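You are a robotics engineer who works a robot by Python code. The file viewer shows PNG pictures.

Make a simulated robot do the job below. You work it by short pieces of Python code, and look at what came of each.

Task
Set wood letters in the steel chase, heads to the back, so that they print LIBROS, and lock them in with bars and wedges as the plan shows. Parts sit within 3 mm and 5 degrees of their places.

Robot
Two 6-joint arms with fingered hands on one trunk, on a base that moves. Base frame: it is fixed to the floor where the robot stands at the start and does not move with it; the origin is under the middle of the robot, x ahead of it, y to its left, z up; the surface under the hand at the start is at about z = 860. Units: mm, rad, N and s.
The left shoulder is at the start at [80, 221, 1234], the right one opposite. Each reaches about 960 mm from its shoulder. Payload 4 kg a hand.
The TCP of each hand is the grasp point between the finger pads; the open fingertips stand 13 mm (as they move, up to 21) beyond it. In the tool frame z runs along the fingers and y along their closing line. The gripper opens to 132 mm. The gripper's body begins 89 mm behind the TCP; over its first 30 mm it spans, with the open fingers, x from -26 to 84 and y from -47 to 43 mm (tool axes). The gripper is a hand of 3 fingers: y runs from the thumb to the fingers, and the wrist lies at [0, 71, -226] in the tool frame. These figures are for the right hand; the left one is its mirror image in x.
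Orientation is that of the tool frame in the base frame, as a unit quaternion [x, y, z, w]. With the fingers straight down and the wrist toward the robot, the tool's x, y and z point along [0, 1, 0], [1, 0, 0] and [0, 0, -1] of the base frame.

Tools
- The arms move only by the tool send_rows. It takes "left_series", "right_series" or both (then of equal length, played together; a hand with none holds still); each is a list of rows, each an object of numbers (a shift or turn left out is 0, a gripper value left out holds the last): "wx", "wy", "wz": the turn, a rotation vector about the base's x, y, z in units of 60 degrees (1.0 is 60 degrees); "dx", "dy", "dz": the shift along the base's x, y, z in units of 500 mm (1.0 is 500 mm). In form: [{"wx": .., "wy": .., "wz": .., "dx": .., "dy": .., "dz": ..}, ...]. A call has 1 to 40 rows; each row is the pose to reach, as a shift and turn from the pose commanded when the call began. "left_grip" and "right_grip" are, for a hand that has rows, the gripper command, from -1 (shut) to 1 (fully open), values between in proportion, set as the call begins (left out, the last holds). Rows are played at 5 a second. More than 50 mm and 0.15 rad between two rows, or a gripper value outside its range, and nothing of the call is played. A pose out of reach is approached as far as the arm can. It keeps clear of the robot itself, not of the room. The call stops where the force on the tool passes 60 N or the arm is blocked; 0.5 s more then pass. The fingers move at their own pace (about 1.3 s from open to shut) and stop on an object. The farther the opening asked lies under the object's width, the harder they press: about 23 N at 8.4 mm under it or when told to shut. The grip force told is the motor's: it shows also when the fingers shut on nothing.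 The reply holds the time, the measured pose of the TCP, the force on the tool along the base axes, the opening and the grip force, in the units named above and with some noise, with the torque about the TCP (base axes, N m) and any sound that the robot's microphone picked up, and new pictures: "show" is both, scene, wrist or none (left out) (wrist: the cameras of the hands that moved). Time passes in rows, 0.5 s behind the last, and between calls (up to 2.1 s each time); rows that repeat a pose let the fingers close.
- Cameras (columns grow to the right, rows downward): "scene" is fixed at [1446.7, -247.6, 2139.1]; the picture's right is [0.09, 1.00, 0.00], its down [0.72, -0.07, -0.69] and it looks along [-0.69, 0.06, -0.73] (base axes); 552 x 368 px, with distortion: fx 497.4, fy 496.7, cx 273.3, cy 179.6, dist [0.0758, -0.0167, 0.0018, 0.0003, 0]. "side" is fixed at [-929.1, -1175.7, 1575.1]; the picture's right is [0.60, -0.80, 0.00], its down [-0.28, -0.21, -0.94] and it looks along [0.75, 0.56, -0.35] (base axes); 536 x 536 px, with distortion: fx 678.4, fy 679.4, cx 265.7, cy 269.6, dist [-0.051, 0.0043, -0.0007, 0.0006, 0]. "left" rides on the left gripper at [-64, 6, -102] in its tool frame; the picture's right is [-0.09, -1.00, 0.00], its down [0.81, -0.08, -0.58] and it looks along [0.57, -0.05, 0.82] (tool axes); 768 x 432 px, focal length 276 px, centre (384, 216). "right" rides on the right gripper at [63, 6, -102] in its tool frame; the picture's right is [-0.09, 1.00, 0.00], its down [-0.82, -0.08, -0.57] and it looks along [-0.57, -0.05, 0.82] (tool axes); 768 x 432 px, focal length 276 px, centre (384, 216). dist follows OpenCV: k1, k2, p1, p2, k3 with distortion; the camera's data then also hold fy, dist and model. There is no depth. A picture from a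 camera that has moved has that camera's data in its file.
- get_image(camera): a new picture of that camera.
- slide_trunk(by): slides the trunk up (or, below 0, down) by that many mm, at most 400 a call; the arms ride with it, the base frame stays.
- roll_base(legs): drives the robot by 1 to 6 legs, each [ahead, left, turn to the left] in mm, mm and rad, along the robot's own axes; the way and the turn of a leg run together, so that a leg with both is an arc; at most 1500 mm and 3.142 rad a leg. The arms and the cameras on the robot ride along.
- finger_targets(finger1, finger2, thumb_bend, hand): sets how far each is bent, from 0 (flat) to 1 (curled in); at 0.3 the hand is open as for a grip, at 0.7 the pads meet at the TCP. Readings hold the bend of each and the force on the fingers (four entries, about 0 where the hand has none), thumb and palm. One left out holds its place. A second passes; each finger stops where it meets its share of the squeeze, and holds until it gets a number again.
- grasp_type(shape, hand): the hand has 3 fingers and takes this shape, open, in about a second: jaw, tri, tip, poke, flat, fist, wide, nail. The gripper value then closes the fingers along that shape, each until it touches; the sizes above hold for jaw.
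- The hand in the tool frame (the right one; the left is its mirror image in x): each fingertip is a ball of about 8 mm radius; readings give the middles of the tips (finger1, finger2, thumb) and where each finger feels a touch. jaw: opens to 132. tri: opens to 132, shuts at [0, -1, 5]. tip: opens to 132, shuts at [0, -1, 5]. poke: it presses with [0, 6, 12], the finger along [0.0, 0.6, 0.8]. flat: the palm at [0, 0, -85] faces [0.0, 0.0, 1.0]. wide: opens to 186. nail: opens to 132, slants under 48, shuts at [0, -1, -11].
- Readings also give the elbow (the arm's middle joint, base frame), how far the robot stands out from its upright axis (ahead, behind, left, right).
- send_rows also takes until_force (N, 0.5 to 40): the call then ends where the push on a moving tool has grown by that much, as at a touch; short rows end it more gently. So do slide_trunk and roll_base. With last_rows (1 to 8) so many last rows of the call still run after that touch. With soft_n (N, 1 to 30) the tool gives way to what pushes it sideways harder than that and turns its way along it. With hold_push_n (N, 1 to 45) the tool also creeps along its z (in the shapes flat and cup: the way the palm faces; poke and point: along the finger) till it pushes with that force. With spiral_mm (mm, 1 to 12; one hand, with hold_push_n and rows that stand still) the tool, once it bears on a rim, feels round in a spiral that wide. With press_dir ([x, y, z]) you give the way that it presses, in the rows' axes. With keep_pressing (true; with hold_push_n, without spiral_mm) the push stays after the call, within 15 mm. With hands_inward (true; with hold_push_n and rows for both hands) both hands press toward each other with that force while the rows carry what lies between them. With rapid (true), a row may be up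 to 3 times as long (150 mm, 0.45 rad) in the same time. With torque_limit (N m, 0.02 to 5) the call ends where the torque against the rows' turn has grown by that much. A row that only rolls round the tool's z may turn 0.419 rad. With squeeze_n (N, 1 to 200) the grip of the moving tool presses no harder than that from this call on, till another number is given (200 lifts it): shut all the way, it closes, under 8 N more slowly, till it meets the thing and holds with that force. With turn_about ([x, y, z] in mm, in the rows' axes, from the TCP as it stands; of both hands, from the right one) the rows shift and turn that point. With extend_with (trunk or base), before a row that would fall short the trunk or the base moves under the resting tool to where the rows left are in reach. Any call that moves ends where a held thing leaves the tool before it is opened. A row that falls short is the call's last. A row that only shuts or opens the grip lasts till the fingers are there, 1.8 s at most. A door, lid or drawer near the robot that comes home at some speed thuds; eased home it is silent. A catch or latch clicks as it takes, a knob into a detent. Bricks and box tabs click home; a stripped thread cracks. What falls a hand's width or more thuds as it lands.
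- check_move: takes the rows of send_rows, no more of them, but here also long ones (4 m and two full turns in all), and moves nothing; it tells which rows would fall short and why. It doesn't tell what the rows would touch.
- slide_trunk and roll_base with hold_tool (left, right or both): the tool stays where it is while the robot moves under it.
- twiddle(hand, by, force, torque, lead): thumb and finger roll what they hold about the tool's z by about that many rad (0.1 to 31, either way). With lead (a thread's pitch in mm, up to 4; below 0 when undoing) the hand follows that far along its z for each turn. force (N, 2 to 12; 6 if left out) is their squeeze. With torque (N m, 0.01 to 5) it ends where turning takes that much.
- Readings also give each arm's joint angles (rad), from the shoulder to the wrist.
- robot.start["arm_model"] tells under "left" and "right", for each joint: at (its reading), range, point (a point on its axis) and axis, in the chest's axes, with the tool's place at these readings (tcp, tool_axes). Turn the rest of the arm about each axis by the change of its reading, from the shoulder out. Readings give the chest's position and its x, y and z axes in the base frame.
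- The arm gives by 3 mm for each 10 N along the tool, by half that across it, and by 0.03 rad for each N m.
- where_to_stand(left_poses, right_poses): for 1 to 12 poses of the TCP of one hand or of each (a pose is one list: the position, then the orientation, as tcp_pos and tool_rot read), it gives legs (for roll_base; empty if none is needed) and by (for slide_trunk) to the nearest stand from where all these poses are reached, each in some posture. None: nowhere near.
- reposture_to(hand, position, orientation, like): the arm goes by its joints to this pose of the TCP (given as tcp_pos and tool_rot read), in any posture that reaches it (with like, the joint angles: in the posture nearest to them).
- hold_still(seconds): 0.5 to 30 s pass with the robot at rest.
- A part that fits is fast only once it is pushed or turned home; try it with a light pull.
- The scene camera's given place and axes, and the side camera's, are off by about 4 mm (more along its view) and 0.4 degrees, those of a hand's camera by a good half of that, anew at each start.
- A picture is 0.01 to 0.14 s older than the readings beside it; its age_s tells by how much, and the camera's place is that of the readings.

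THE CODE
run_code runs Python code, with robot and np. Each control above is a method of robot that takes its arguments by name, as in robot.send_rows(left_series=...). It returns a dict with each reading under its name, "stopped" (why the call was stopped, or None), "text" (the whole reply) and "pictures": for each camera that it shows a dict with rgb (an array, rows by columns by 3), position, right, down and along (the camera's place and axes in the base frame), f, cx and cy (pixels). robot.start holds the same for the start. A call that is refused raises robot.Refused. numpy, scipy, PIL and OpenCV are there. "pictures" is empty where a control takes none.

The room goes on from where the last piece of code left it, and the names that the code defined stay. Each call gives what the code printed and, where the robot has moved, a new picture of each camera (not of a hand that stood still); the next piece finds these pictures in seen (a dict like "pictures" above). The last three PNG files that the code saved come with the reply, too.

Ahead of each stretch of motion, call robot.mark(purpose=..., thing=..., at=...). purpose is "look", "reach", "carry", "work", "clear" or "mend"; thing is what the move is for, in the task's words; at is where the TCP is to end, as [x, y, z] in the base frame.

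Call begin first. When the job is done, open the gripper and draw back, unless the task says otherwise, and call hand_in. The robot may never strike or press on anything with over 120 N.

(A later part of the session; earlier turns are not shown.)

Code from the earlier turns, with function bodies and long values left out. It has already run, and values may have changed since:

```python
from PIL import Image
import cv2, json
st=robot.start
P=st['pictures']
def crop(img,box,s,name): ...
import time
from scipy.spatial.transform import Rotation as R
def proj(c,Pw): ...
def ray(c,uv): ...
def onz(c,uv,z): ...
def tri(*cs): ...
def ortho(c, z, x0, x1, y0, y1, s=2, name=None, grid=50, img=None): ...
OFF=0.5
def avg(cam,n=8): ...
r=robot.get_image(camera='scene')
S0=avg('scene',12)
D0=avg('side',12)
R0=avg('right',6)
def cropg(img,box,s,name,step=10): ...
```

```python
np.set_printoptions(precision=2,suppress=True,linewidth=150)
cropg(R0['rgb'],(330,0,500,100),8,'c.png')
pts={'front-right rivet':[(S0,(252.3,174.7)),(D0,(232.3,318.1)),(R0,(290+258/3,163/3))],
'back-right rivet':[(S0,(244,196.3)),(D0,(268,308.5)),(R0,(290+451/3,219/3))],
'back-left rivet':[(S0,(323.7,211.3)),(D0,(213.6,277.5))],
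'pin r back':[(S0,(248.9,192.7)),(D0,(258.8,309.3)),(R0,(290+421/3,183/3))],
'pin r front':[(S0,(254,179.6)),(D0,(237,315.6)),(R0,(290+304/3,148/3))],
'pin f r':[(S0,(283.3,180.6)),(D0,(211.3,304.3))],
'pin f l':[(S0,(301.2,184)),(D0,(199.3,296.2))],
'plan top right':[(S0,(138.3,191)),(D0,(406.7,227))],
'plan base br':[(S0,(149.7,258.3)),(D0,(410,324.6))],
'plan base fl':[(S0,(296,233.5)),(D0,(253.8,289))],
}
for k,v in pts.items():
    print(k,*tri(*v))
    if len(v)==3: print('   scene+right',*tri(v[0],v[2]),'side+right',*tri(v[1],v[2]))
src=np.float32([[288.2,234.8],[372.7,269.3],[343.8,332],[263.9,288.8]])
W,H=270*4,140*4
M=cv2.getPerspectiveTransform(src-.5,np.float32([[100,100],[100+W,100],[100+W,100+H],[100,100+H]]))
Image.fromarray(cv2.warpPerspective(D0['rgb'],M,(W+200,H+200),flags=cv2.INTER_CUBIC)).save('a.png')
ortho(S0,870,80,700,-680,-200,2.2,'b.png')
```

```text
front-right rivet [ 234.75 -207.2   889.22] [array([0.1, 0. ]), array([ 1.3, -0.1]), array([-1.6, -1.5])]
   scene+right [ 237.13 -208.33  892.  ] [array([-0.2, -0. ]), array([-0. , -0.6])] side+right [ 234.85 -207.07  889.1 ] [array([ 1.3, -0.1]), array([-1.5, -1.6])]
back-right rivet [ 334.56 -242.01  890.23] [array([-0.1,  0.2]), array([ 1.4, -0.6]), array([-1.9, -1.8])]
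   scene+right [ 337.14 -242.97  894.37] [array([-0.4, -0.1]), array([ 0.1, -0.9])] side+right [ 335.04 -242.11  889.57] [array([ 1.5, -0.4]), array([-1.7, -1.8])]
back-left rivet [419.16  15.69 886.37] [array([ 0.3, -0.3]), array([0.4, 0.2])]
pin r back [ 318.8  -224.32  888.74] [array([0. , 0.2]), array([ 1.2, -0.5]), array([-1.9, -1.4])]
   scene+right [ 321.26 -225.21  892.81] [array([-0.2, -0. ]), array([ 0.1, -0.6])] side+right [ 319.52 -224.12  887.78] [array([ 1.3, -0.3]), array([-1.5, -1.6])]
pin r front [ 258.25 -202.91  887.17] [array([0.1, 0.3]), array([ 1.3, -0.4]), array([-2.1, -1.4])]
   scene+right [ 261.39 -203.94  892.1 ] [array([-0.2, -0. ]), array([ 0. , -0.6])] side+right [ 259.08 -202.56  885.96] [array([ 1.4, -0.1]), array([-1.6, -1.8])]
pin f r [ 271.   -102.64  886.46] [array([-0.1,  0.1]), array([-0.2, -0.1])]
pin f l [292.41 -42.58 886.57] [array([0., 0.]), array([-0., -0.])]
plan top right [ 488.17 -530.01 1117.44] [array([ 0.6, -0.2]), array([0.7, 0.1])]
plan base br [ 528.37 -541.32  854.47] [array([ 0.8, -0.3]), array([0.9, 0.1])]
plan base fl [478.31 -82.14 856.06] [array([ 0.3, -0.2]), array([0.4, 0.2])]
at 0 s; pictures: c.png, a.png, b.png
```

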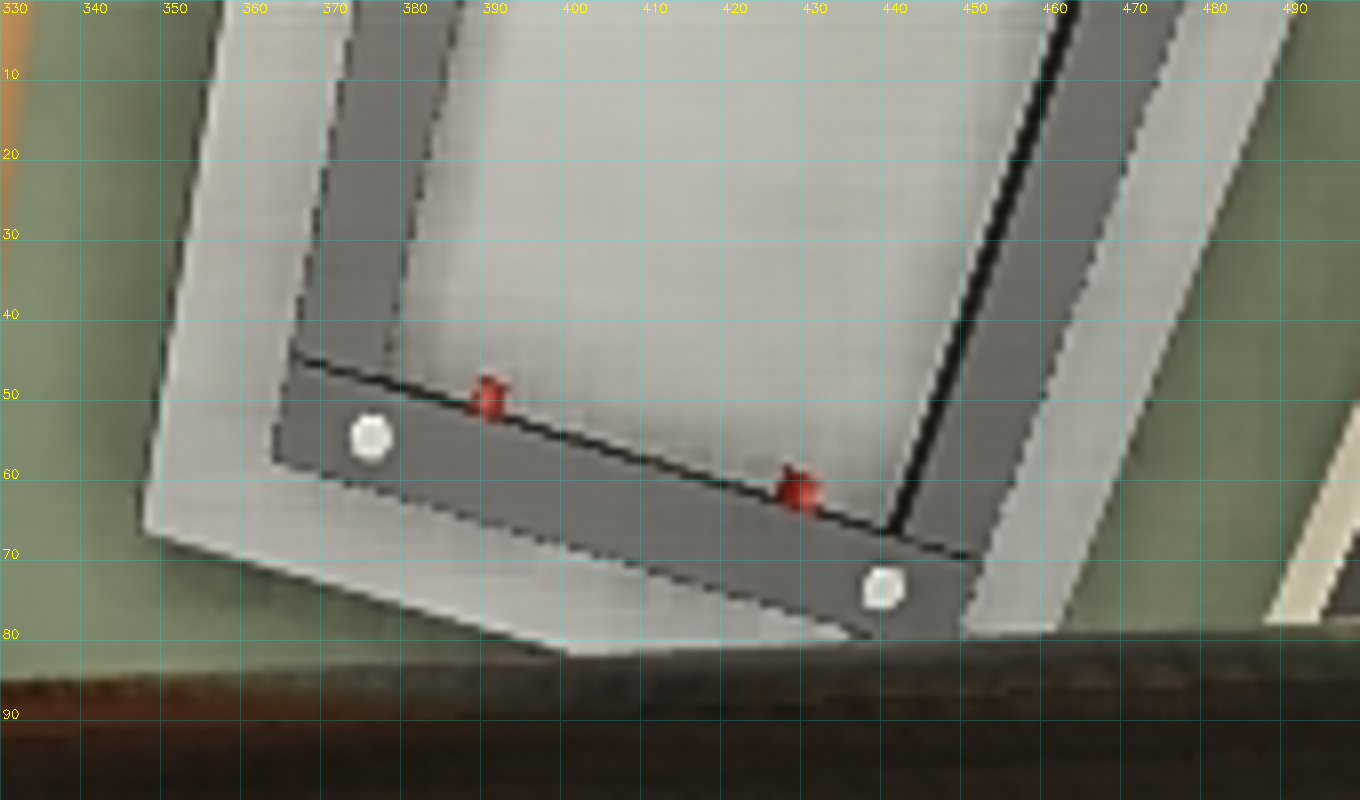

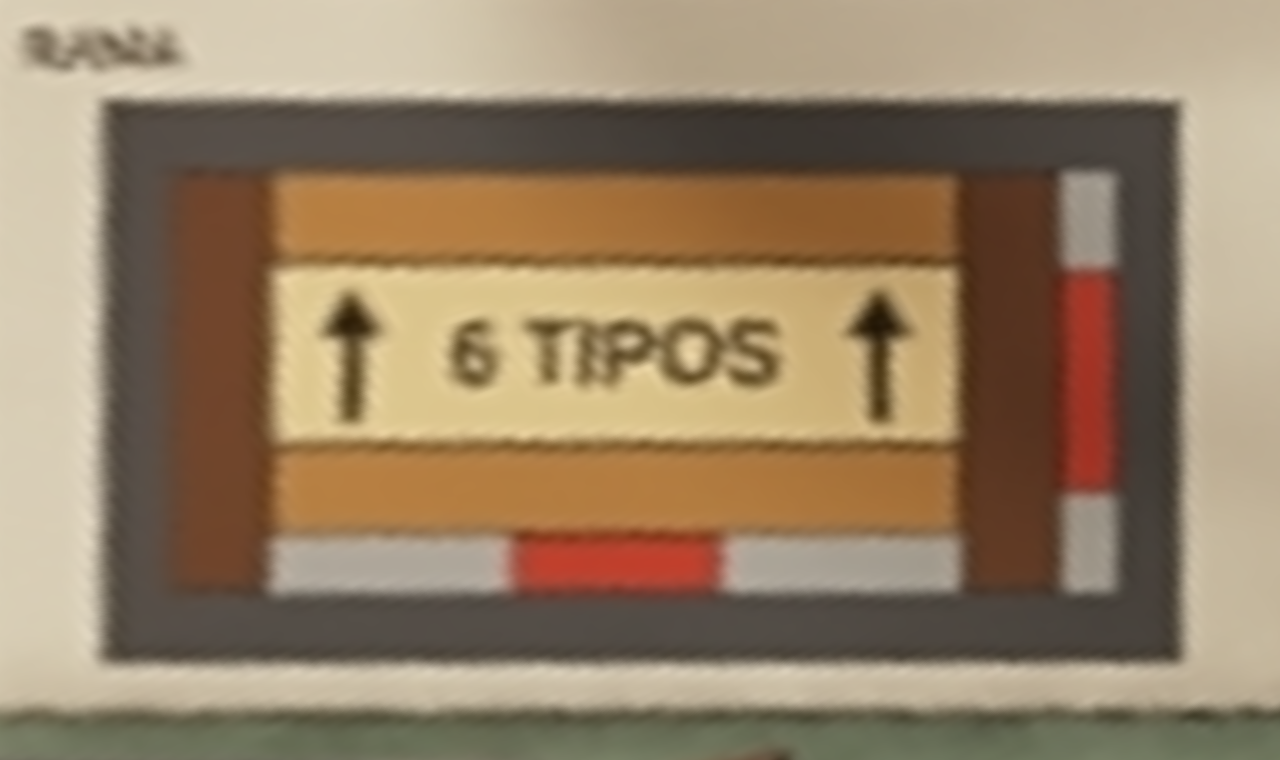

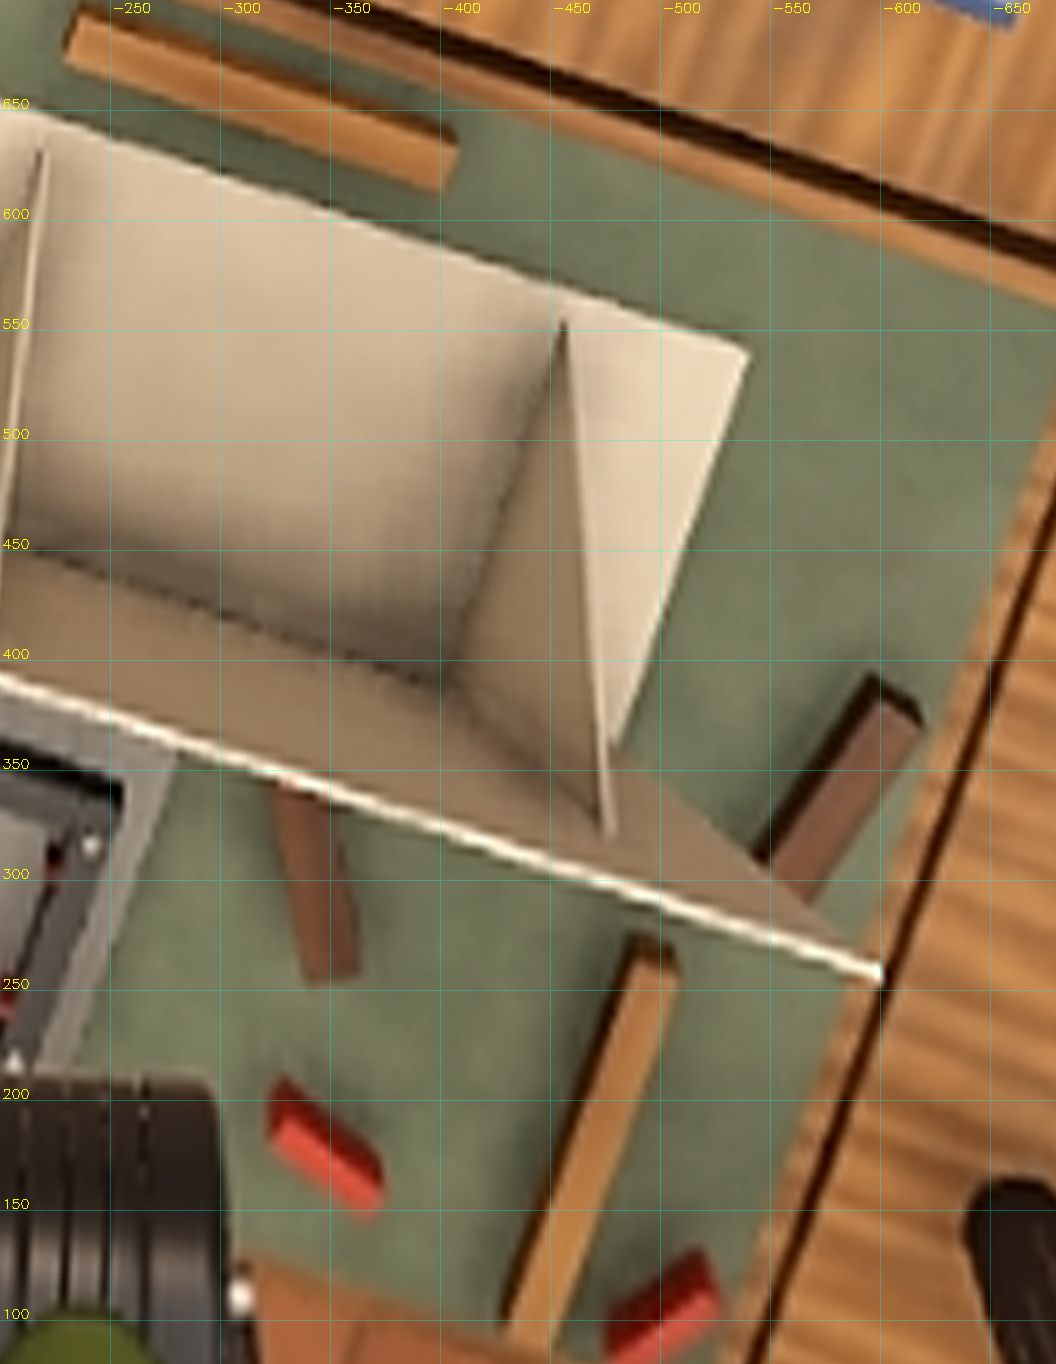

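```python
cropg(D0['rgb'],(0,250,330,536),4,'a.png',step=20)
cropg(R0['rgb'],(150,0,400,250),5,'b.png',step=20)
cropg(S0['rgb'],(0,0,552,368),2.6,'c.png',step=20)
```

```text
at 0 s; pictures: a.png, b.png, c.png
```

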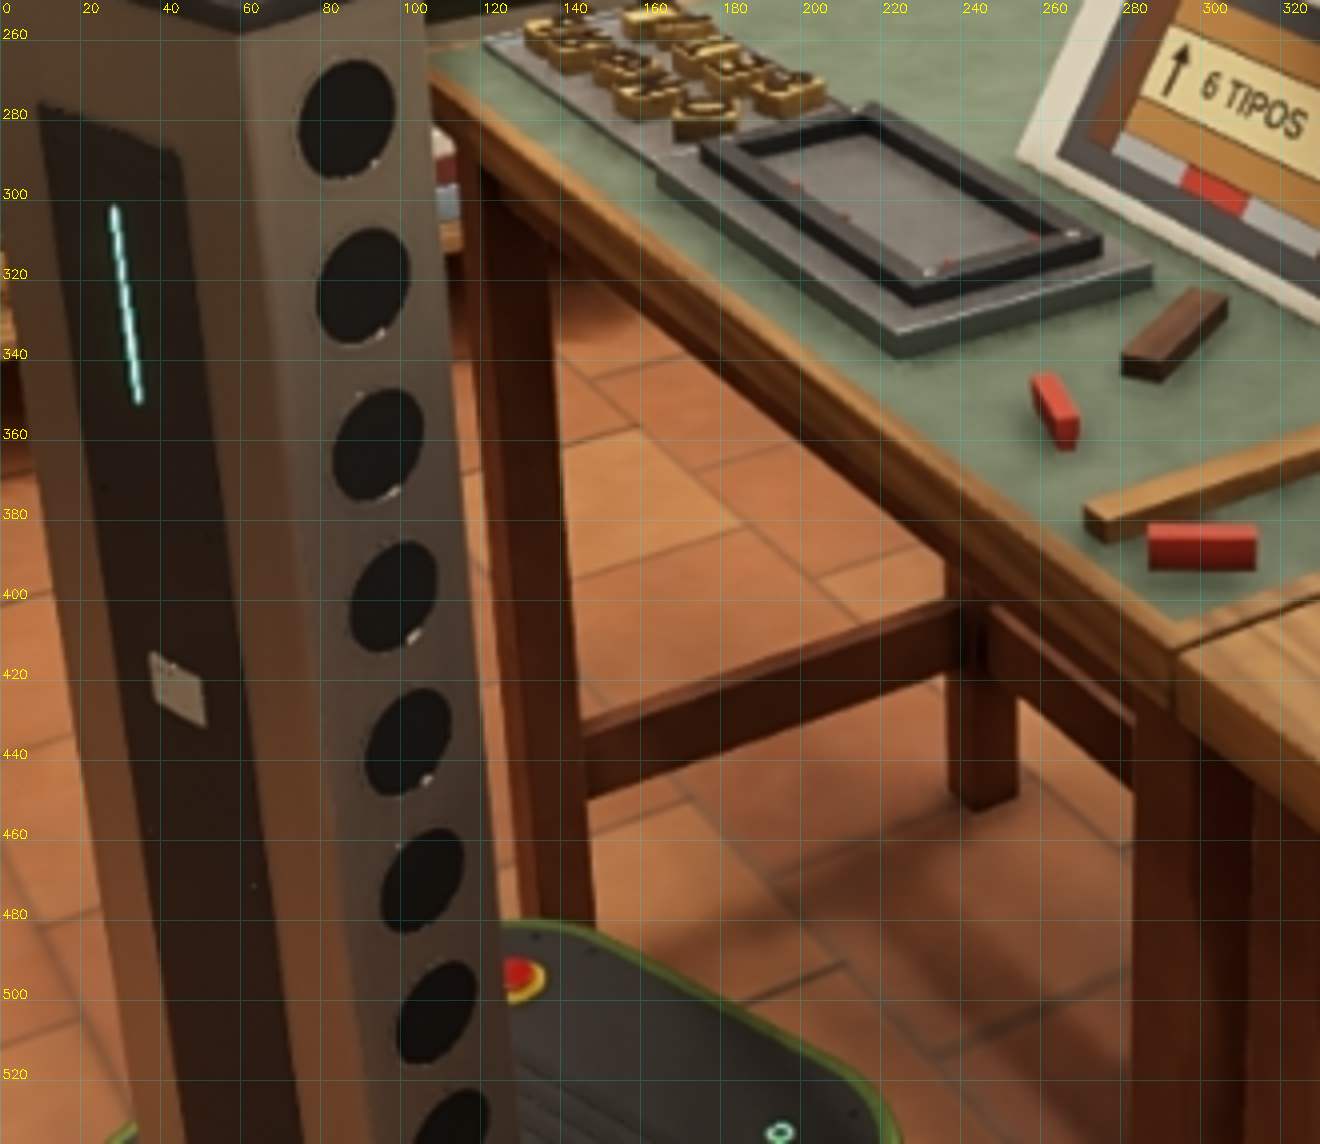

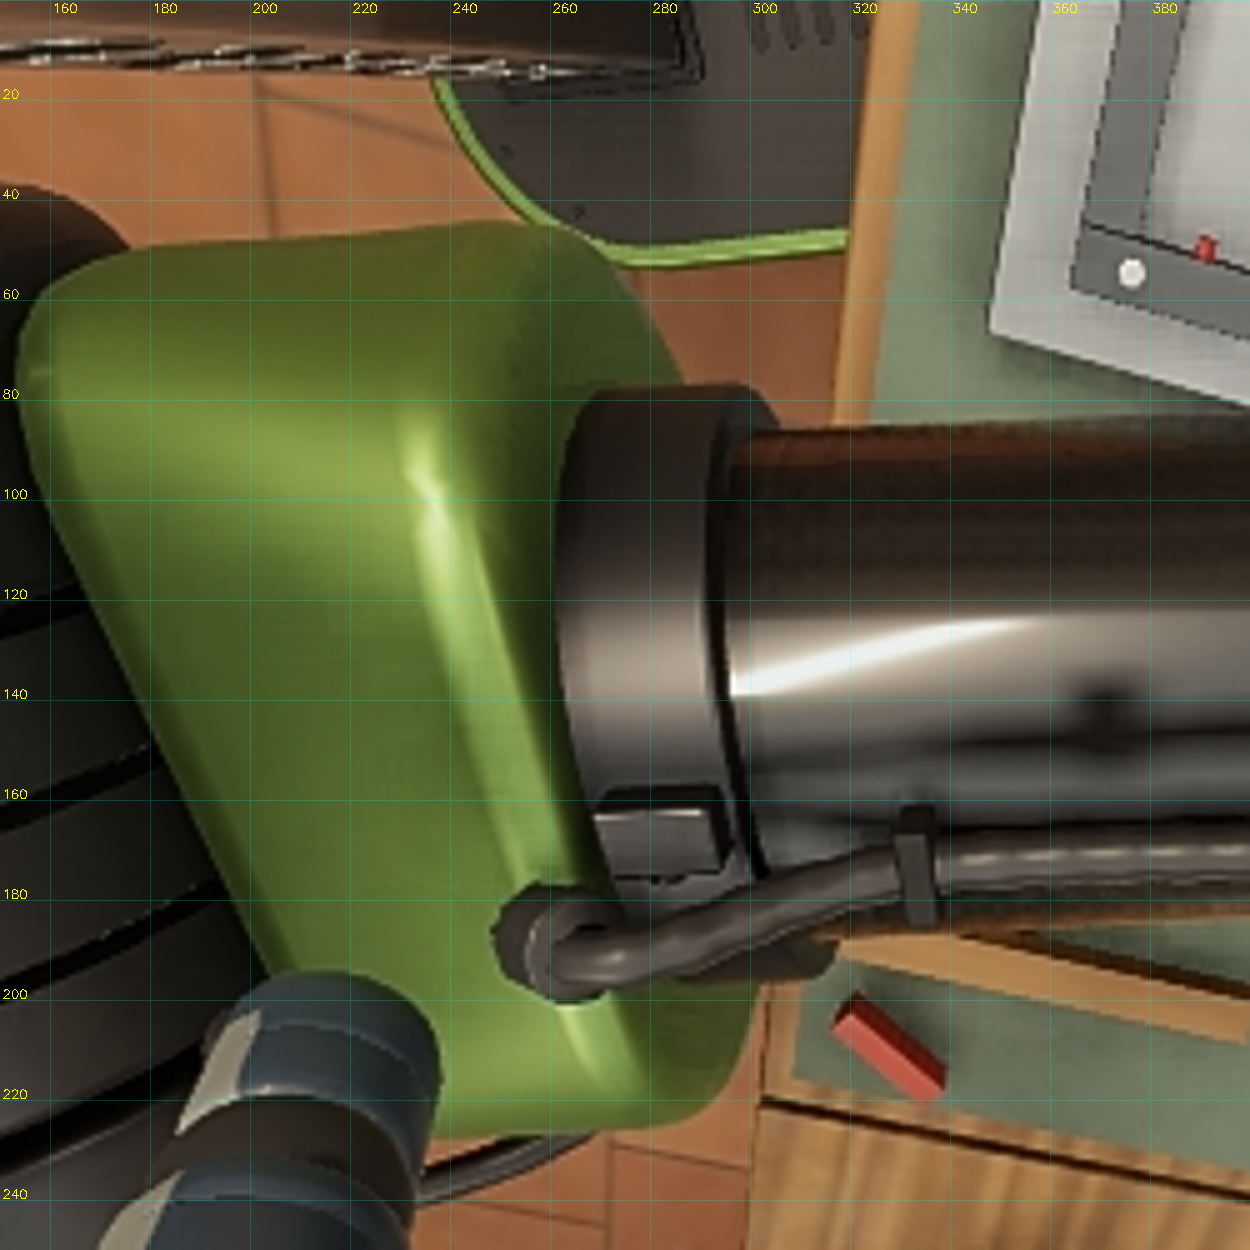

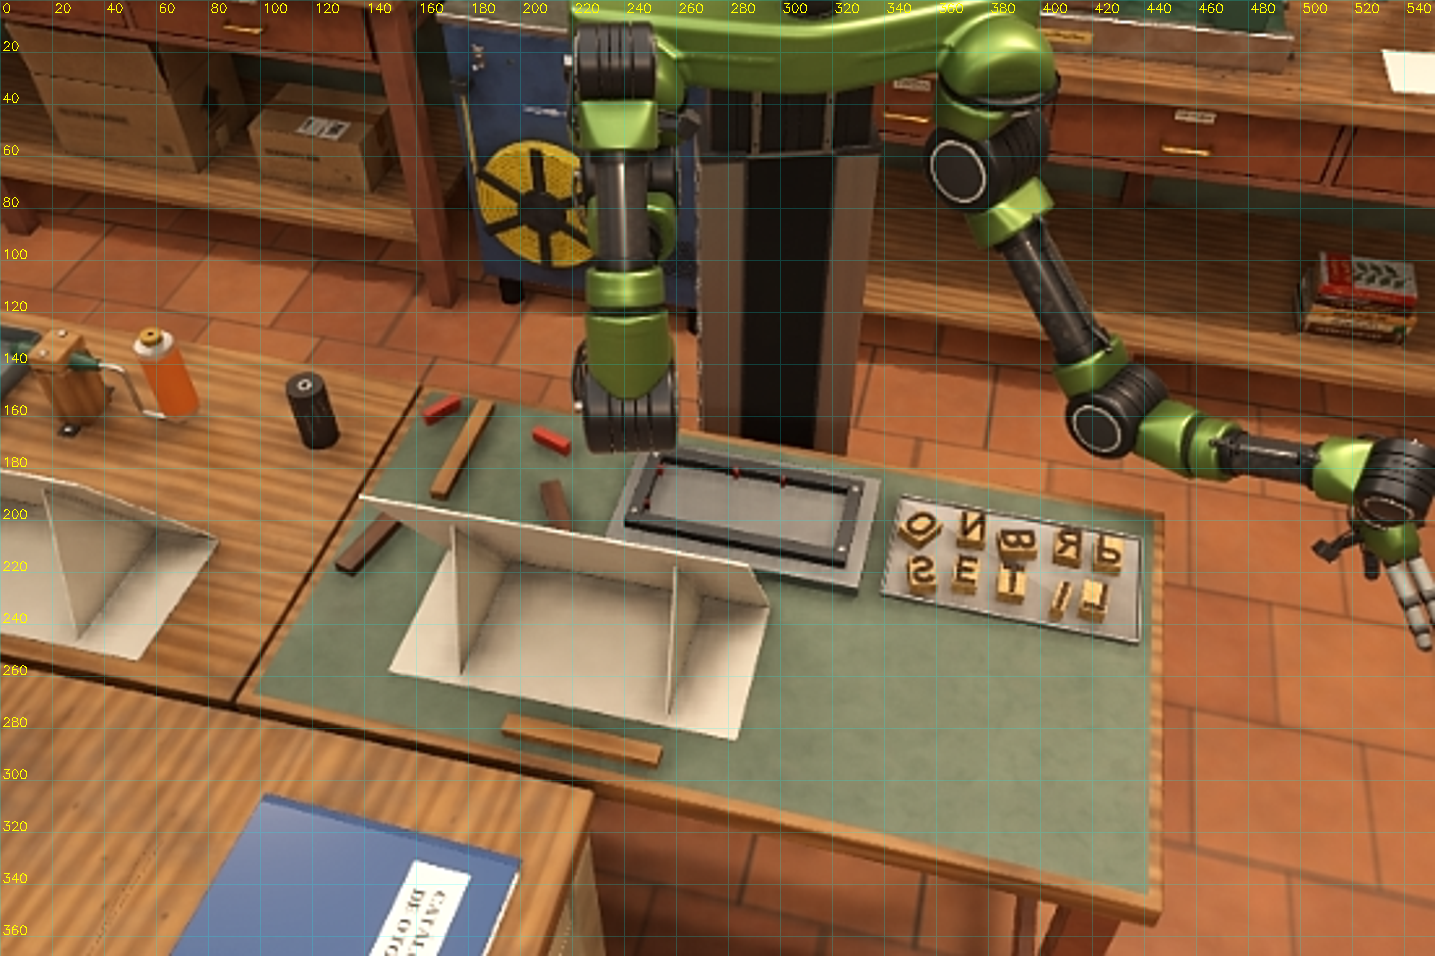

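```python
for k,uv in {'FR':(163.5,148),'FL':(448,197.5),'BL':(446,351),'BR':(91,269.5)}.items(): print(k,onz(S0,uv,857))
print('BL leg foot',onz(D0,(244,453),0))
for z in (200,250,300): print('base',z,onz(D0,(135,480),z),onz(D0,(180,495),z),onz(D0,(224,535),z),onz(R0,(280,53),z),onz(R0,(236,15),z))
print('col top corner front-right',tri((S0,(269.5,61)),(D0,(106,236))))
print('col bottom',onz(R0,(290,15),250))
AM=st['arm_model']
def fk(side,q,full=False):
    m=AM[side]; Rm=np.eye(3); t=np.zeros(3); pts=[];axs=[]
    for i in range(7):
        p=Rm@np.array(m['point'][i])+t; a=Rm@np.array(m['axis'][i]); pts.append(p);axs.append(a)
        if i==2: continue
        a=a/np.linalg.norm(a); Q=R.from_rotvec(a*(q[i]-m['at'][i])).as_matrix()
        Rm=Q@Rm; t=Q@(t-p)+p
    T=np.array(m['tool_axes']).T; U,_,V=np.linalg.svd(T); T=U@V
    if full: return Rm@np.array(m['tcp'])+t,Rm@T,np.array(pts),np.array(axs)
    return Rm@np.array(m['tcp'])+t,Rm@T
from scipy.optimize import least_squares
IDX=[0,1,3,4,5,6]
def ik1(side,p,Rt,q0,iters=60):
    q=np.array(q0,float)
    for it in range(iters):
        pp,RR,pts,axs=fk(side,q,True)
        e=np.r_[(p-pp)/200,R.from_matrix(Rt@RR.T).as_rotvec()]
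        if np.linalg.norm(e)<1e-4: return q,True
        J=np.array([np.r_[np.cross(axs[i],pp-pts[i])/200,axs[i]] for i in IDX]).T
        dq=np.linalg.solve(J.T@J+1e-3*np.eye(6),J.T@e); n=np.abs(dq).max()
        if n>.4: dq*=.4/n
        q[IDX]+=dq
    return q,False
def margin(side,q):
    rg=np.array(AM[side]['range']); return np.minimum(q-rg[:,0],rg[:,1]-q)[IDX]
def ikall(side,p,Rt):
    # analytic shoulder/elbow, numeric wrist
    out=[]
    for q5 in (-2.2,-.8,.8,2.2):
      for q6 in (-1,1):
        w=p+Rt@np.array([0,71,-226.]); sy=220 if side=='left' else -222
        az=np.arctan2(w[1]-sy,w[0]-76)
        q0=[az if side=='left' else -az,.3,0,1.,q5,q6,0]
        q,ok=ik1(side,p,Rt,q0,40)
        if not ok: continue
        q=(q+np.pi)%(2*np.pi)-np.pi
        if q[3]<0: continue
        if not any(np.abs(q-o).max()<.05 for o in out): out.append(q)
    return out
def Rdown(yaw_deg):
    # tool y (thumb->fingers) points along yaw
    a=np.radians(yaw_deg); y=np.array([np.cos(a),np.sin(a),0]); z=np.array([0,0,-1.]); return np.array([np.cross(y,z),y,z]).T
t0=time.time()
chest=np.array([3.7,1.3,1234+330.])
for side,pt in (('left',(350,-20,890)),('left',(440,240,880)),('right',(330,-120,890)),('right',(175,-465,870))):
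    print(side,pt)
    for yaw in range(-199,161,30):
        sols=ikall(side,np.array(pt)-chest,Rdown(yaw))
        print('  ',yaw,[ (np.round(q[IDX],2).tolist(),round(margin(side,q).min(),2)) for q in sols])
print(time.time()-t0)
```

```text
FR [  31.88 -530.18  857.  ]
FL [373.64 451.05 857.  ]
BL [899.19 262.12 857.  ]
BR [ 553.86 -713.38  857.  ]
BL leg foot [789.2  214.86   0.  ]
base 200 [247.91 225.87 200.  ] [281.59  60.85 200.  ] [ 229.61 -160.16  200.  ] [-140.12 -229.18  200.  ] [-257.24 -103.6   200.  ]
base 250 [205.11 174.91 250.  ] [237.56  15.89 250.  ] [ 187.48 -197.08  250.  ] [-123.58 -226.62  250.  ] [-235.77 -106.32  250.  ]
base 300 [162.31 123.95 300.  ] [193.54 -29.07 300.  ] [ 145.35 -234.01  300.  ] [-107.04 -224.05  300.  ] [-214.3  -109.04  300.  ]
col top corner front-right (array([ -61.13, -117.99, 1155.06]), [array([ 0.4, -0.5]), array([0.8, 0.7])])
col bottom [ -56.68 -122.94  250.  ]
left (350, -20, 890)
   -199 [([-0.82, -0.2, 1.67, -0.41, -0.87, -2.48], np.float64(0.52)), ([-0.82, -0.2, 1.67, 2.74, 0.87, 0.66], np.float64(0.13))]
   -169 [([-0.91, -0.14, 1.6, -0.66, -1.19, -1.88], np.float64(0.81)), ([-0.91, -0.14, 1.6, 2.48, 1.19, 1.26], np.float64(0.38))]
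   -139 [([-0.93, -0.04, 1.51, -0.69, -1.54, -1.45], np.float64(0.47)), ([-0.93, -0.04, 1.51, 2.45, 1.54, 1.69], np.float64(0.41))]
   -109 [([-0.9, 0.06, 1.4, -0.59, -1.83, -1.05], np.float64(0.18)), ([-0.9, 0.06, 1.4, 2.55, 1.83, 2.09], np.float64(0.18))]
   -79 [([-0.83, 0.13, 1.31, -0.38, -2.03, -0.61], np.float64(-0.03)), ([-0.83, 0.13, 1.31, 2.76, 2.03, 2.53], np.float64(-0.03))]
   -49 [([-0.75, 0.16, 1.27, -0.08, -2.13, -0.12], np.float64(-0.12)), ([-0.75, 0.16, 1.27, 3.07, 2.13, 3.02], np.float64(-0.2))]
   -19 [([-0.67, 0.15, 1.28, 0.25, -2.09, 0.39], np.float64(-0.08)), ([-0.67, 0.15, 1.28, -2.89, 2.09, -2.76], np.float64(-0.08))]
   11 [([-0.59, 0.09, 1.35, 0.51, -1.94, 0.85], np.float64(0.07)), ([-0.59, 0.09, 1.35, -2.63, 1.94, -2.29], np.float64(0.07))]
   41 [([-0.54, 0.01, 1.45, 0.67, -1.68, 1.26], np.float64(0.32)), ([-0.54, 0.01, 1.45, -2.48, 1.68, -1.88], np.float64(0.32))]
   71 [([-0.54, -0.09, 1.56, 0.7, -1.36, 1.67], np.float64(0.65)), ([-0.54, -0.09, 1.56, -2.44, 1.36, -1.48], np.float64(0.42))]
   101 [([-0.59, -0.18, 1.64, 0.57, -1.01, 2.16], np.float64(0.84)), ([-0.59, -0.18, 1.64, -2.57, 1.01, -0.98], np.float64(0.29))]
   131 [([-0.7, -0.22, 1.68, -3.0, 0.78, -0.22], np.float64(-0.14)), ([-0.7, -0.22, 1.68, 0.14, -0.78, 2.92], np.float64(0.08))]
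left (440, 240, 880)
   -199 [([0.14, -0.2, 1.64, -2.73, 0.84, -0.65], np.float64(0.13)), ([0.14, -0.2, 1.64, 0.41, -0.84, 2.49], np.float64(0.52))]
   -169 [([0.02, -0.22, 1.65, -0.16, -0.75, -2.89], np.float64(0.11)), ([0.02, -0.22, 1.65, 2.98, 0.75, 0.25], np.float64(-0.12))]
   -139 [([-0.09, -0.17, 1.61, -0.58, -1.0, -2.12], np.float64(0.88)), ([-0.09, -0.17, 1.61, 2.56, 1.0, 1.02], np.float64(0.3))]
   -109 [([-0.14, -0.09, 1.53, -0.7, -1.35, -1.63], np.float64(0.66)), ([-0.14, -0.09, 1.53, 2.44, 1.35, 1.51], np.float64(0.42))]
   -79 [([-0.14, 0.01, 1.42, -0.66, -1.67, -1.23], np.float64(0.34)), ([-0.14, 0.01, 1.42, 2.48, 1.67, 1.91], np.float64(0.34))]
   -49 [([-0.09, 0.1, 1.32, -0.49, -1.92, -0.82], np.float64(0.09)), ([-0.09, 0.1, 1.32, 2.65, 1.92, 2.32], np.float64(0.09))]
   -19 [([-0.01, 0.15, 1.25, -0.23, -2.06, -0.36], np.float64(-0.06)), ([-0.01, 0.15, 1.25, 2.91, 2.06, 2.78], np.float64(-0.06))]
   11 [([0.08, 0.16, 1.23, 0.09, -2.09, 0.13], np.float64(-0.09)), ([0.07, 0.16, 1.23, -3.05, 2.09, -3.01], np.float64(-0.19))]
   41 [([0.16, 0.13, 1.28, 0.38, -2.0, 0.61], np.float64(0.01)), ([0.16, 0.13, 1.28, -2.76, 2.0, -2.53], np.float64(0.01))]
   71 [([0.22, 0.05, 1.37, 0.6, -1.8, 1.04], np.float64(0.21)), ([0.22, 0.05, 1.37, -2.55, 1.8, -2.1], np.float64(0.21))]
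   101 [([0.25, -0.04, 1.48, 0.7, -1.51, 1.44], np.float64(0.5)), ([0.25, -0.04, 1.48, -2.44, 1.51, -1.7], np.float64(0.42))]
   131 [([0.23, -0.14, 1.57, 0.67, -1.16, 1.87], np.float64(0.85)), ([0.23, -0.14, 1.57, -2.47, 1.16, -1.27], np.float64(0.39))]
right (330, -120, 890)
   -199 [([-0.6, -0.4, 1.82, -0.63, -1.05, -2.0], np.float64(0.74)), ([-0.6, -0.4, 1.82, 2.51, 1.05, 1.15], np.float64(0.35))]
   -169 [([-0.45, -0.46, 1.86, -0.25, -0.74, -2.76], np.float64(0.25)), ([-0.45, -0.46, 1.86, 2.89, 0.74, 0.39], np.float64(-0.03))]
   -139 [([-0.27, -0.45, 1.85, -2.74, 0.8, -0.64], np.float64(0.12)), ([-0.27, -0.45, 1.85, 0.4, -0.8, 2.51], np.float64(0.5))]
   -109 [([-0.15, -0.38, 1.81, 0.67, -1.16, 1.86], np.float64(0.76)), ([-0.15, -0.38, 1.81, -2.47, 1.16, -1.29], np.float64(0.39))]
   -79 [([-0.12, -0.29, 1.74, 0.7, -1.53, 1.44], np.float64(0.48)), ([-0.12, -0.29, 1.74, -2.45, 1.53, -1.7], np.float64(0.42))]
   -49 [([-0.16, -0.2, 1.66, 0.6, -1.83, 1.06], np.float64(0.17)), ([-0.16, -0.2, 1.66, -2.54, 1.83, -2.08], np.float64(0.17))]
   -19 [([-0.24, -0.13, 1.6, 0.4, -2.05, 0.65], np.float64(-0.04)), ([-0.24, -0.13, 1.6, -2.74, 2.05, -2.49], np.float64(-0.04))]
   11 [([-0.34, -0.1, 1.57, 0.12, -2.16, 0.18], np.float64(-0.15)), ([-0.34, -0.1, 1.57, -3.02, 2.16, -2.96], np.float64(-0.16))]
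   41 [([-0.45, -0.1, 1.57, -0.2, -2.14, -0.31], np.float64(-0.14)), ([-0.45, -0.1, 1.57, 2.94, 2.14, 2.83], np.float64(-0.14))]
   71 [([-0.55, -0.15, 1.61, -0.47, -2.0, -0.77], np.float64(0.01)), ([-0.55, -0.15, 1.62, 2.68, 2.0, 2.37], np.float64(0.01))]
   101 [([-0.63, -0.22, 1.68, -0.64, -1.76, -1.16], np.float64(0.25)), ([-0.62, -0.22, 1.68, 2.51, 1.76, 1.98], np.float64(0.25))]
   131 [([-0.65, -0.32, 1.76, -0.7, -1.43, -1.54], np.float64(0.57)), ([-0.65, -0.32, 1.76, 2.44, 1.43, 1.6], np.float64(0.42))]
right (175, -465, 870)
   -199 [([1.45, -0.38, 1.75, 0.69, -1.13, 1.79], np.float64(0.42)), ([1.45, -0.38, 1.75, -2.45, 1.13, -1.35], np.float64(0.41))]
   -169 [([1.48, -0.29, 1.68, 0.69, -1.5, 1.38], np.float64(0.39)), ([1.48, -0.29, 1.68, -2.45, 1.5, -1.76], np.float64(0.39))]
   -139 [([1.43, -0.2, 1.61, 0.58, -1.79, 1.01], np.float64(0.21)), ([1.43, -0.2, 1.61, -2.56, 1.79, -2.13], np.float64(0.21))]
   -109 [([1.35, -0.13, 1.55, 0.38, -2.0, 0.61], np.float64(0.01)), ([1.35, -0.13, 1.55, -2.76, 2.0, -2.53], np.float64(0.0))]
   -79 [([1.24, -0.1, 1.51, 0.1, -2.1, 0.16], np.float64(-0.1)), ([1.24, -0.1, 1.51, -3.04, 2.1, -2.98], np.float64(-0.18))]
   -49 [([1.13, -0.11, 1.52, -0.21, -2.08, -0.31], np.float64(-0.08)), ([1.13, -0.11, 1.52, 2.94, 2.08, 2.83], np.float64(-0.08))]
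   -19 [([1.03, -0.15, 1.56, -0.46, -1.94, -0.75], np.float64(0.06)), ([1.03, -0.15, 1.56, 2.68, 1.94, 2.39], np.float64(0.06))]
   11 [([0.96, -0.23, 1.63, -0.64, -1.7, -1.14], np.float64(0.3)), ([0.96, -0.23, 1.63, 2.51, 1.7, 2.0], np.float64(0.3))]
   41 [([0.93, -0.32, 1.7, -0.71, -1.38, -1.51], np.float64(0.63)), ([0.93, -0.32, 1.71, 2.43, 1.38, 1.63], np.float64(0.44))]
   71 [([0.99, -0.41, 1.77, -0.66, -0.99, -1.97], np.float64(0.74)), ([0.99, -0.41, 1.77, 2.49, 0.99, 1.17], np.float64(0.38))]
   101 [([1.14, -0.46, 1.8, -0.25, -0.67, -2.76], np.float64(0.24)), ([1.14, -0.46, 1.8, 2.89, 0.67, 0.38], np.float64(-0.03))]
   131 [([1.33, -0.45, 1.79, -2.7, 0.75, -0.71], np.float64(0.16)), ([1.33, -0.45, 1.79, 0.44, -0.75, 2.43], np.float64(0.54))]
3.165003538131714
at 0 s; pictures: none, as the robot has not moved
```

```python
TH=np.radians(-19.2)
def setTH(a):
    global TH,U,V,RT
    TH=np.radians(a); U=np.array([np.cos(TH),np.sin(TH),0]); V=np.array([-np.sin(TH),np.cos(TH),0]); RT=np.array([U,V,[0,0,1]]).T
setTH(-19.2)
def T2B(p): return RT@np.asarray(p,float)
def B2T(p): return RT.T@np.asarray(p,float)
def camT(c):
    d=dict(c)
    for k in ('position','right','down','along'): d[k]=RT.T@np.asarray(c[k],float)
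    return d
ortho(camT(S0),882,240,440,190,540,4,'a.png',grid=20)
ortho(camT(S0),876,200,760,-520,200,2,'b.png',grid=20)
ortho(camT(D0),876,200,760,-520,200,2,'c.png',grid=20)
```

```text
at 0 s; pictures: a.png, b.png, c.png
```

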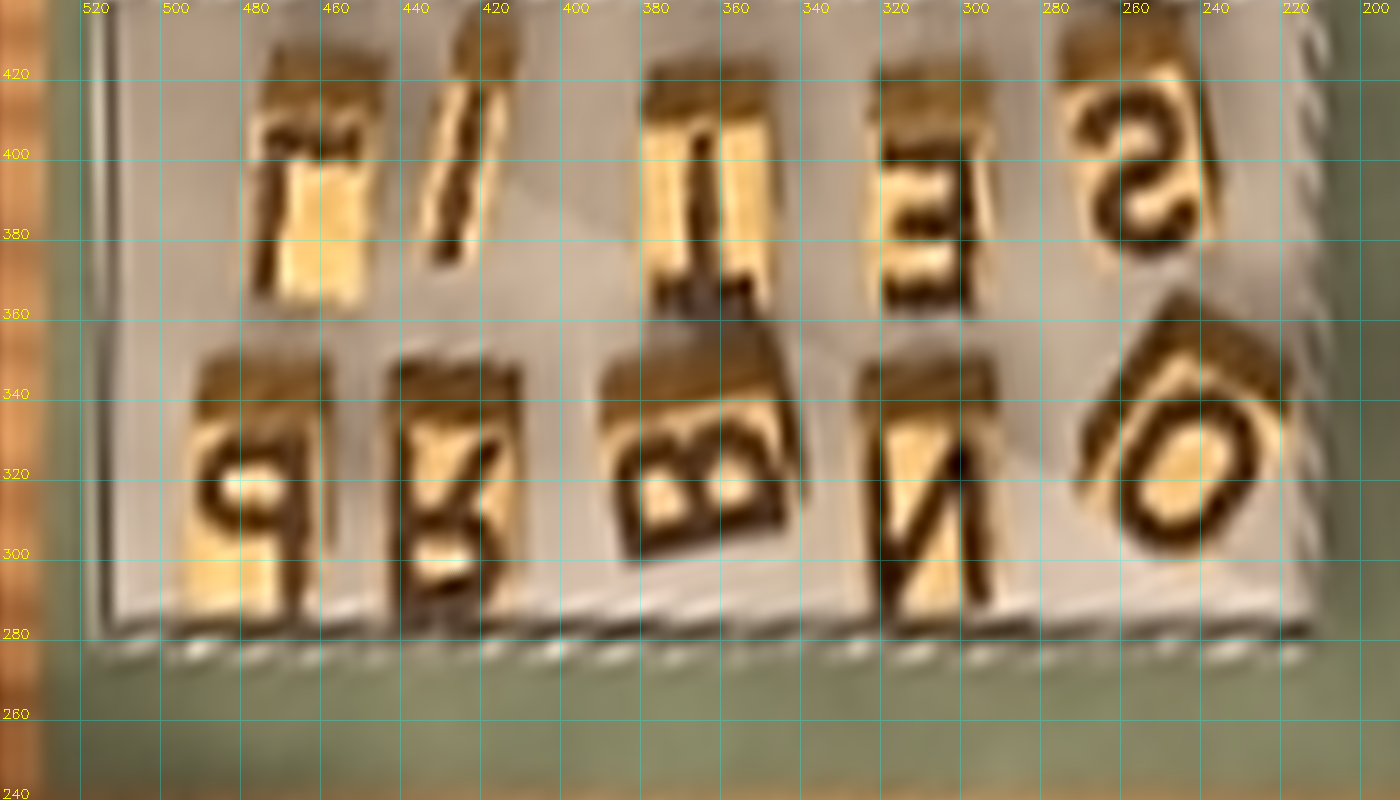

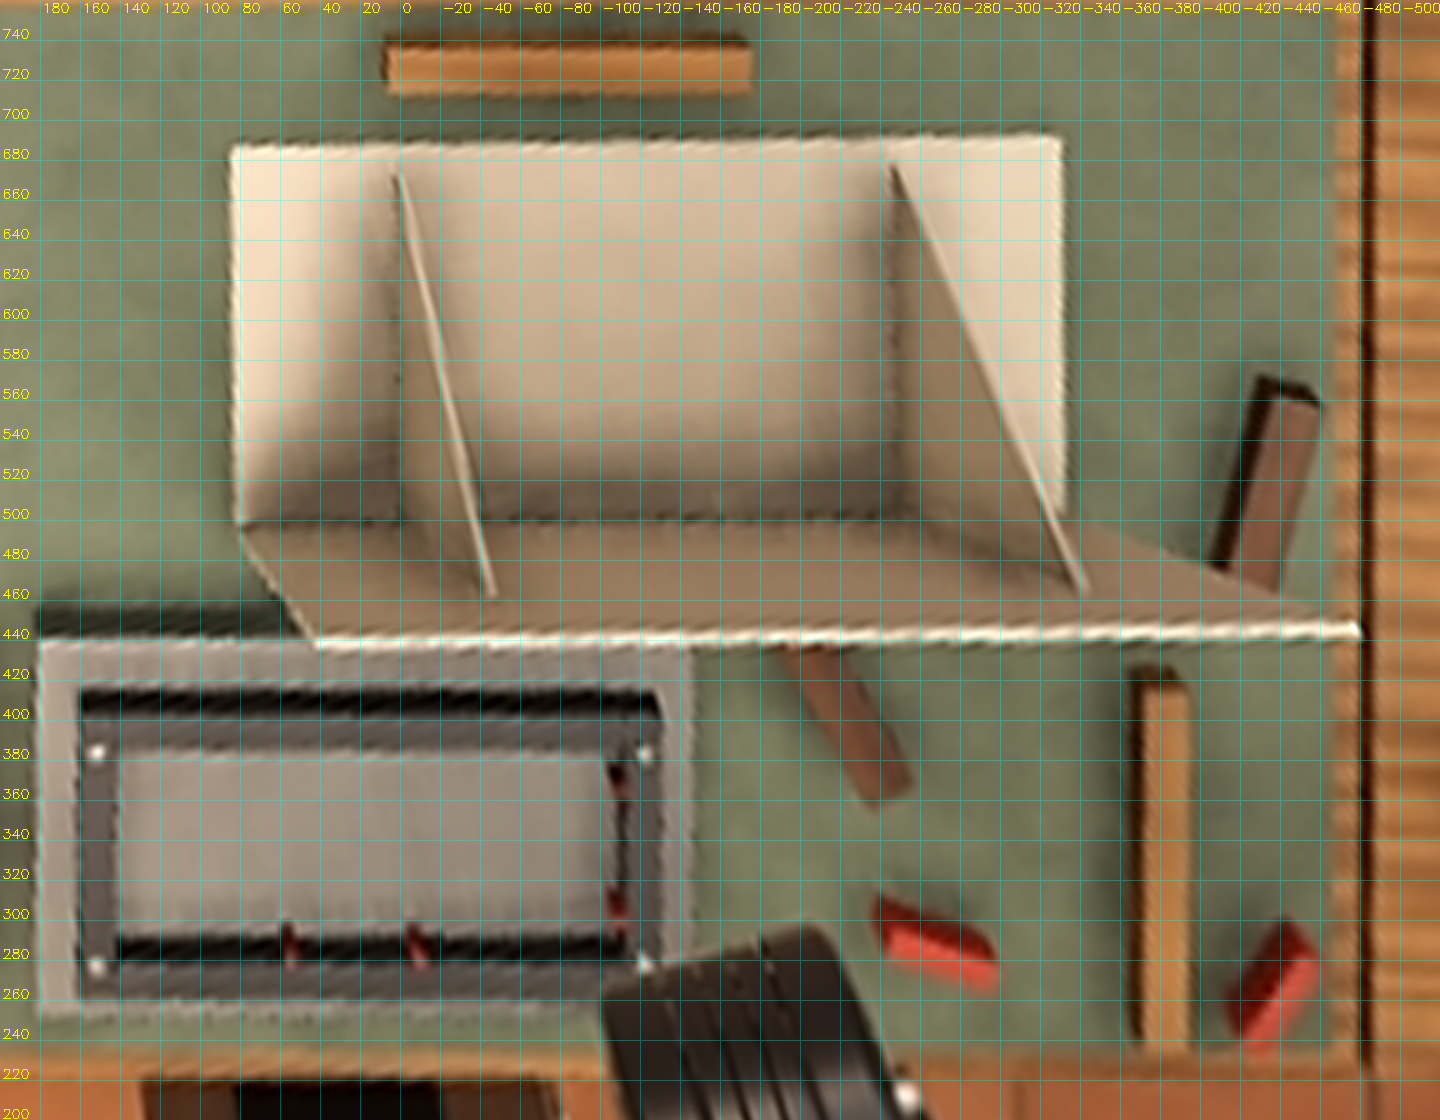

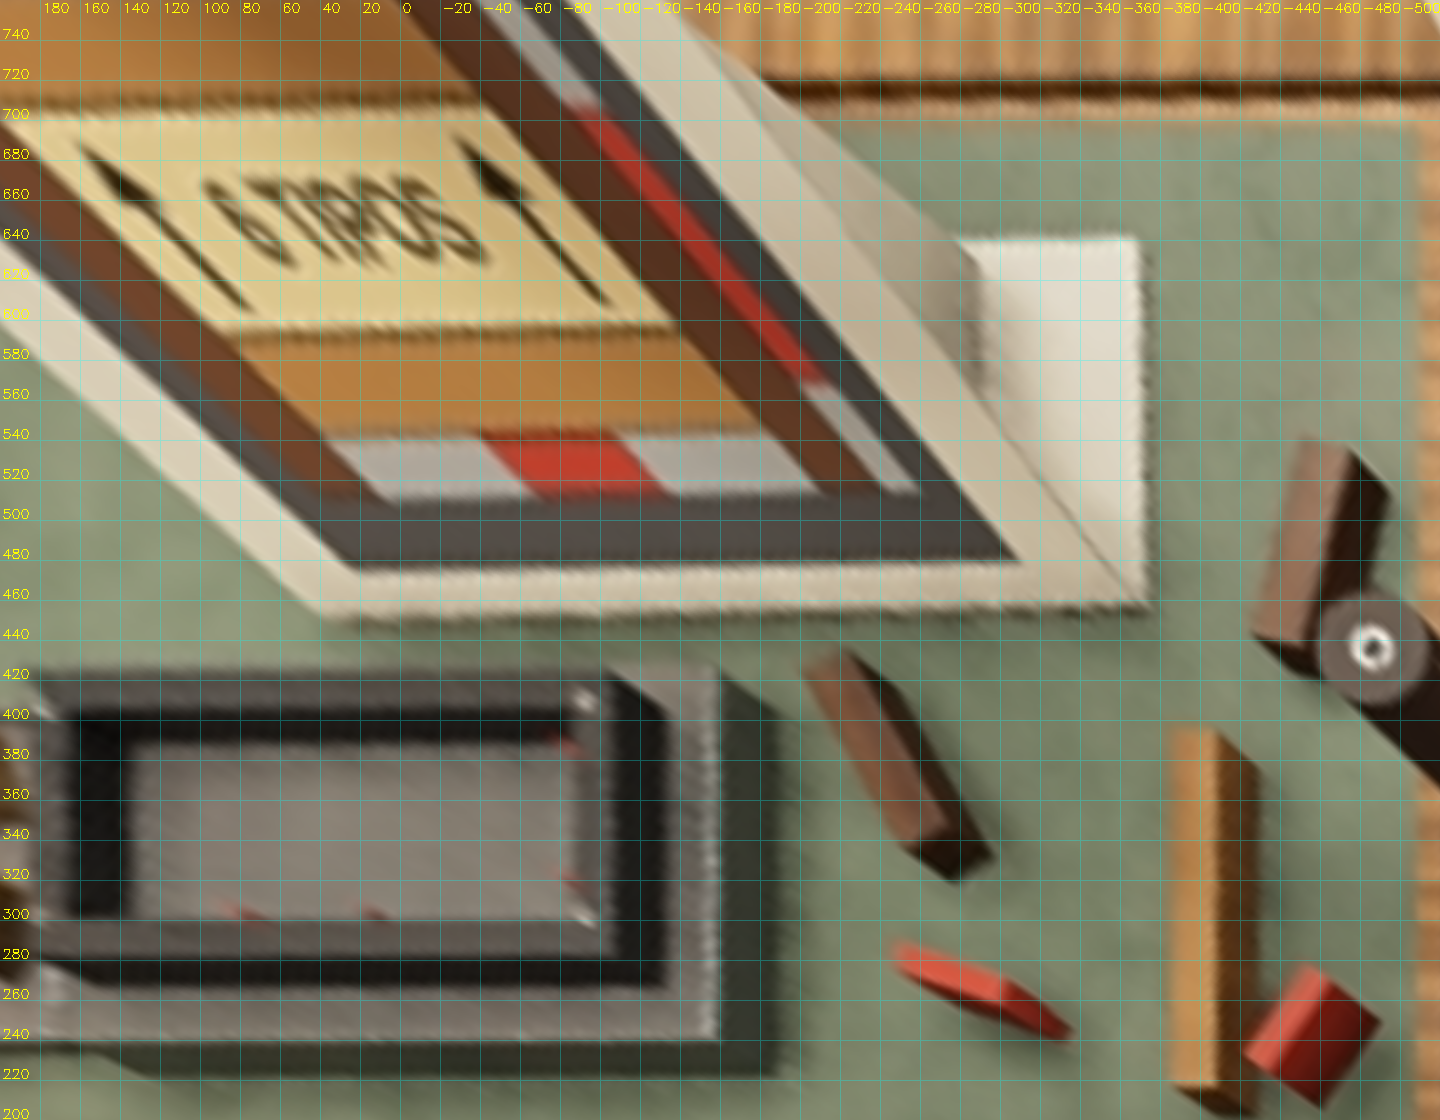

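```python
def ikA(side,p,Rt,q7guess=None):
    w=p+Rt@np.array([0,71,-226.]); sy=219.6 if side=='left' else -222.1
    az=np.arctan2(w[1]-sy,w[0]-76)
    yaw=np.arctan2(Rt[1,1],Rt[0,1]); rho=(yaw-az+np.pi)%(2*np.pi)-np.pi
    sg=1 if side=='left' else -1
    q0=[sg*az,0,0,1.4,sg*.65*np.sin(rho),-1.4-.6*np.cos(rho),sg*rho*.95]
    q,ok=ik1(side,p,Rt,q0,40)
    q[6]=(q[6]+np.pi)%(2*np.pi)-np.pi
    return q,ok and q[3]>0
for z in (875,900,950):
  print('z',z)
  for r in (150,200,250,300,350,400,430,460,500,550):
    row=[]
    for rho in (0,15,30,45,60,90,135,160,170):
        q,ok=ikA('left',np.array([76+r,219.6,z-1585.]),Rdown(-rho))
        row.append('%5.2f'%margin('left',q).min() if ok else '  -  ')
    print(r,' '.join(row))
```

```text
z 875
150 -0.01  0.00  0.04  0.10  0.18  0.40  0.51  0.45  0.44
200 -0.04 -0.03  0.01  0.08  0.17  0.42  0.62  0.57  0.35
250 -0.05 -0.04  0.01  0.08  0.17  0.44  0.74  0.62  0.27
300 -0.04 -0.03  0.01  0.09  0.19  0.45  0.86  0.55  0.23
350 -0.01  0.00  0.04  0.11  0.21  0.47  0.99  0.51  0.21
400  0.05  0.07  0.10  0.17  0.26  0.51  1.00  0.49  0.19
430  0.13  0.13  0.16  0.22  0.30  0.54  1.02  0.49  0.19
460  0.28  0.28  0.28  0.30  0.36  0.57  1.04  0.49  0.19
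500   -     -     -     -     -    0.65  0.98  0.50  0.20
550   -     -     -     -     -     -    0.68  0.55  0.22
z 900
150 -0.08 -0.07 -0.03  0.03  0.12  0.35  0.48  0.42  0.41
200 -0.11 -0.10 -0.06  0.01  0.11  0.37  0.60  0.54  0.32
250 -0.13 -0.11 -0.07  0.01  0.11  0.38  0.72  0.57  0.25
300 -0.12 -0.11 -0.06  0.02  0.12  0.39  0.84  0.51  0.21
350 -0.10 -0.08 -0.03  0.04  0.14  0.41  0.93  0.47  0.18
400 -0.04 -0.03  0.02  0.09  0.18  0.44  0.94  0.45  0.17
430  0.01  0.03  0.06  0.13  0.22  0.47  0.96  0.44  0.17
460  0.10  0.11  0.14  0.19  0.27  0.50  0.97  0.44  0.16
500   -     -     -    0.35  0.38  0.57  1.01  0.45  0.17
550   -     -     -     -     -    0.27  0.85  0.48  0.18
z 950
150 -0.22 -0.20 -0.16 -0.10 -0.01  0.24  0.43  0.37  0.35
200 -0.26 -0.24 -0.19 -0.12 -0.01  0.26  0.52  0.49  0.26
250 -0.27 -0.26 -0.20 -0.12 -0.01  0.27  0.59  0.50  0.20
300 -0.27 -0.25 -0.20 -0.12 -0.01  0.28  0.68  0.44  0.17
350 -0.25 -0.23 -0.18 -0.10  0.01  0.30  0.78  0.41  0.14
400 -0.21 -0.19 -0.14 -0.06  0.05  0.32  0.82  0.39  0.13
430 -0.17 -0.15 -0.10 -0.03  0.08  0.35  0.83  0.38  0.13
460 -0.11 -0.10 -0.05  0.02  0.12  0.38  0.85  0.38  0.13
500  0.01  0.02  0.05  0.10  0.19  0.42  0.88  0.38  0.13
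550   -     -     -     -    0.38  0.52  0.93  0.39  0.14
at 0 s; pictures: none, as the robot has not moved
```

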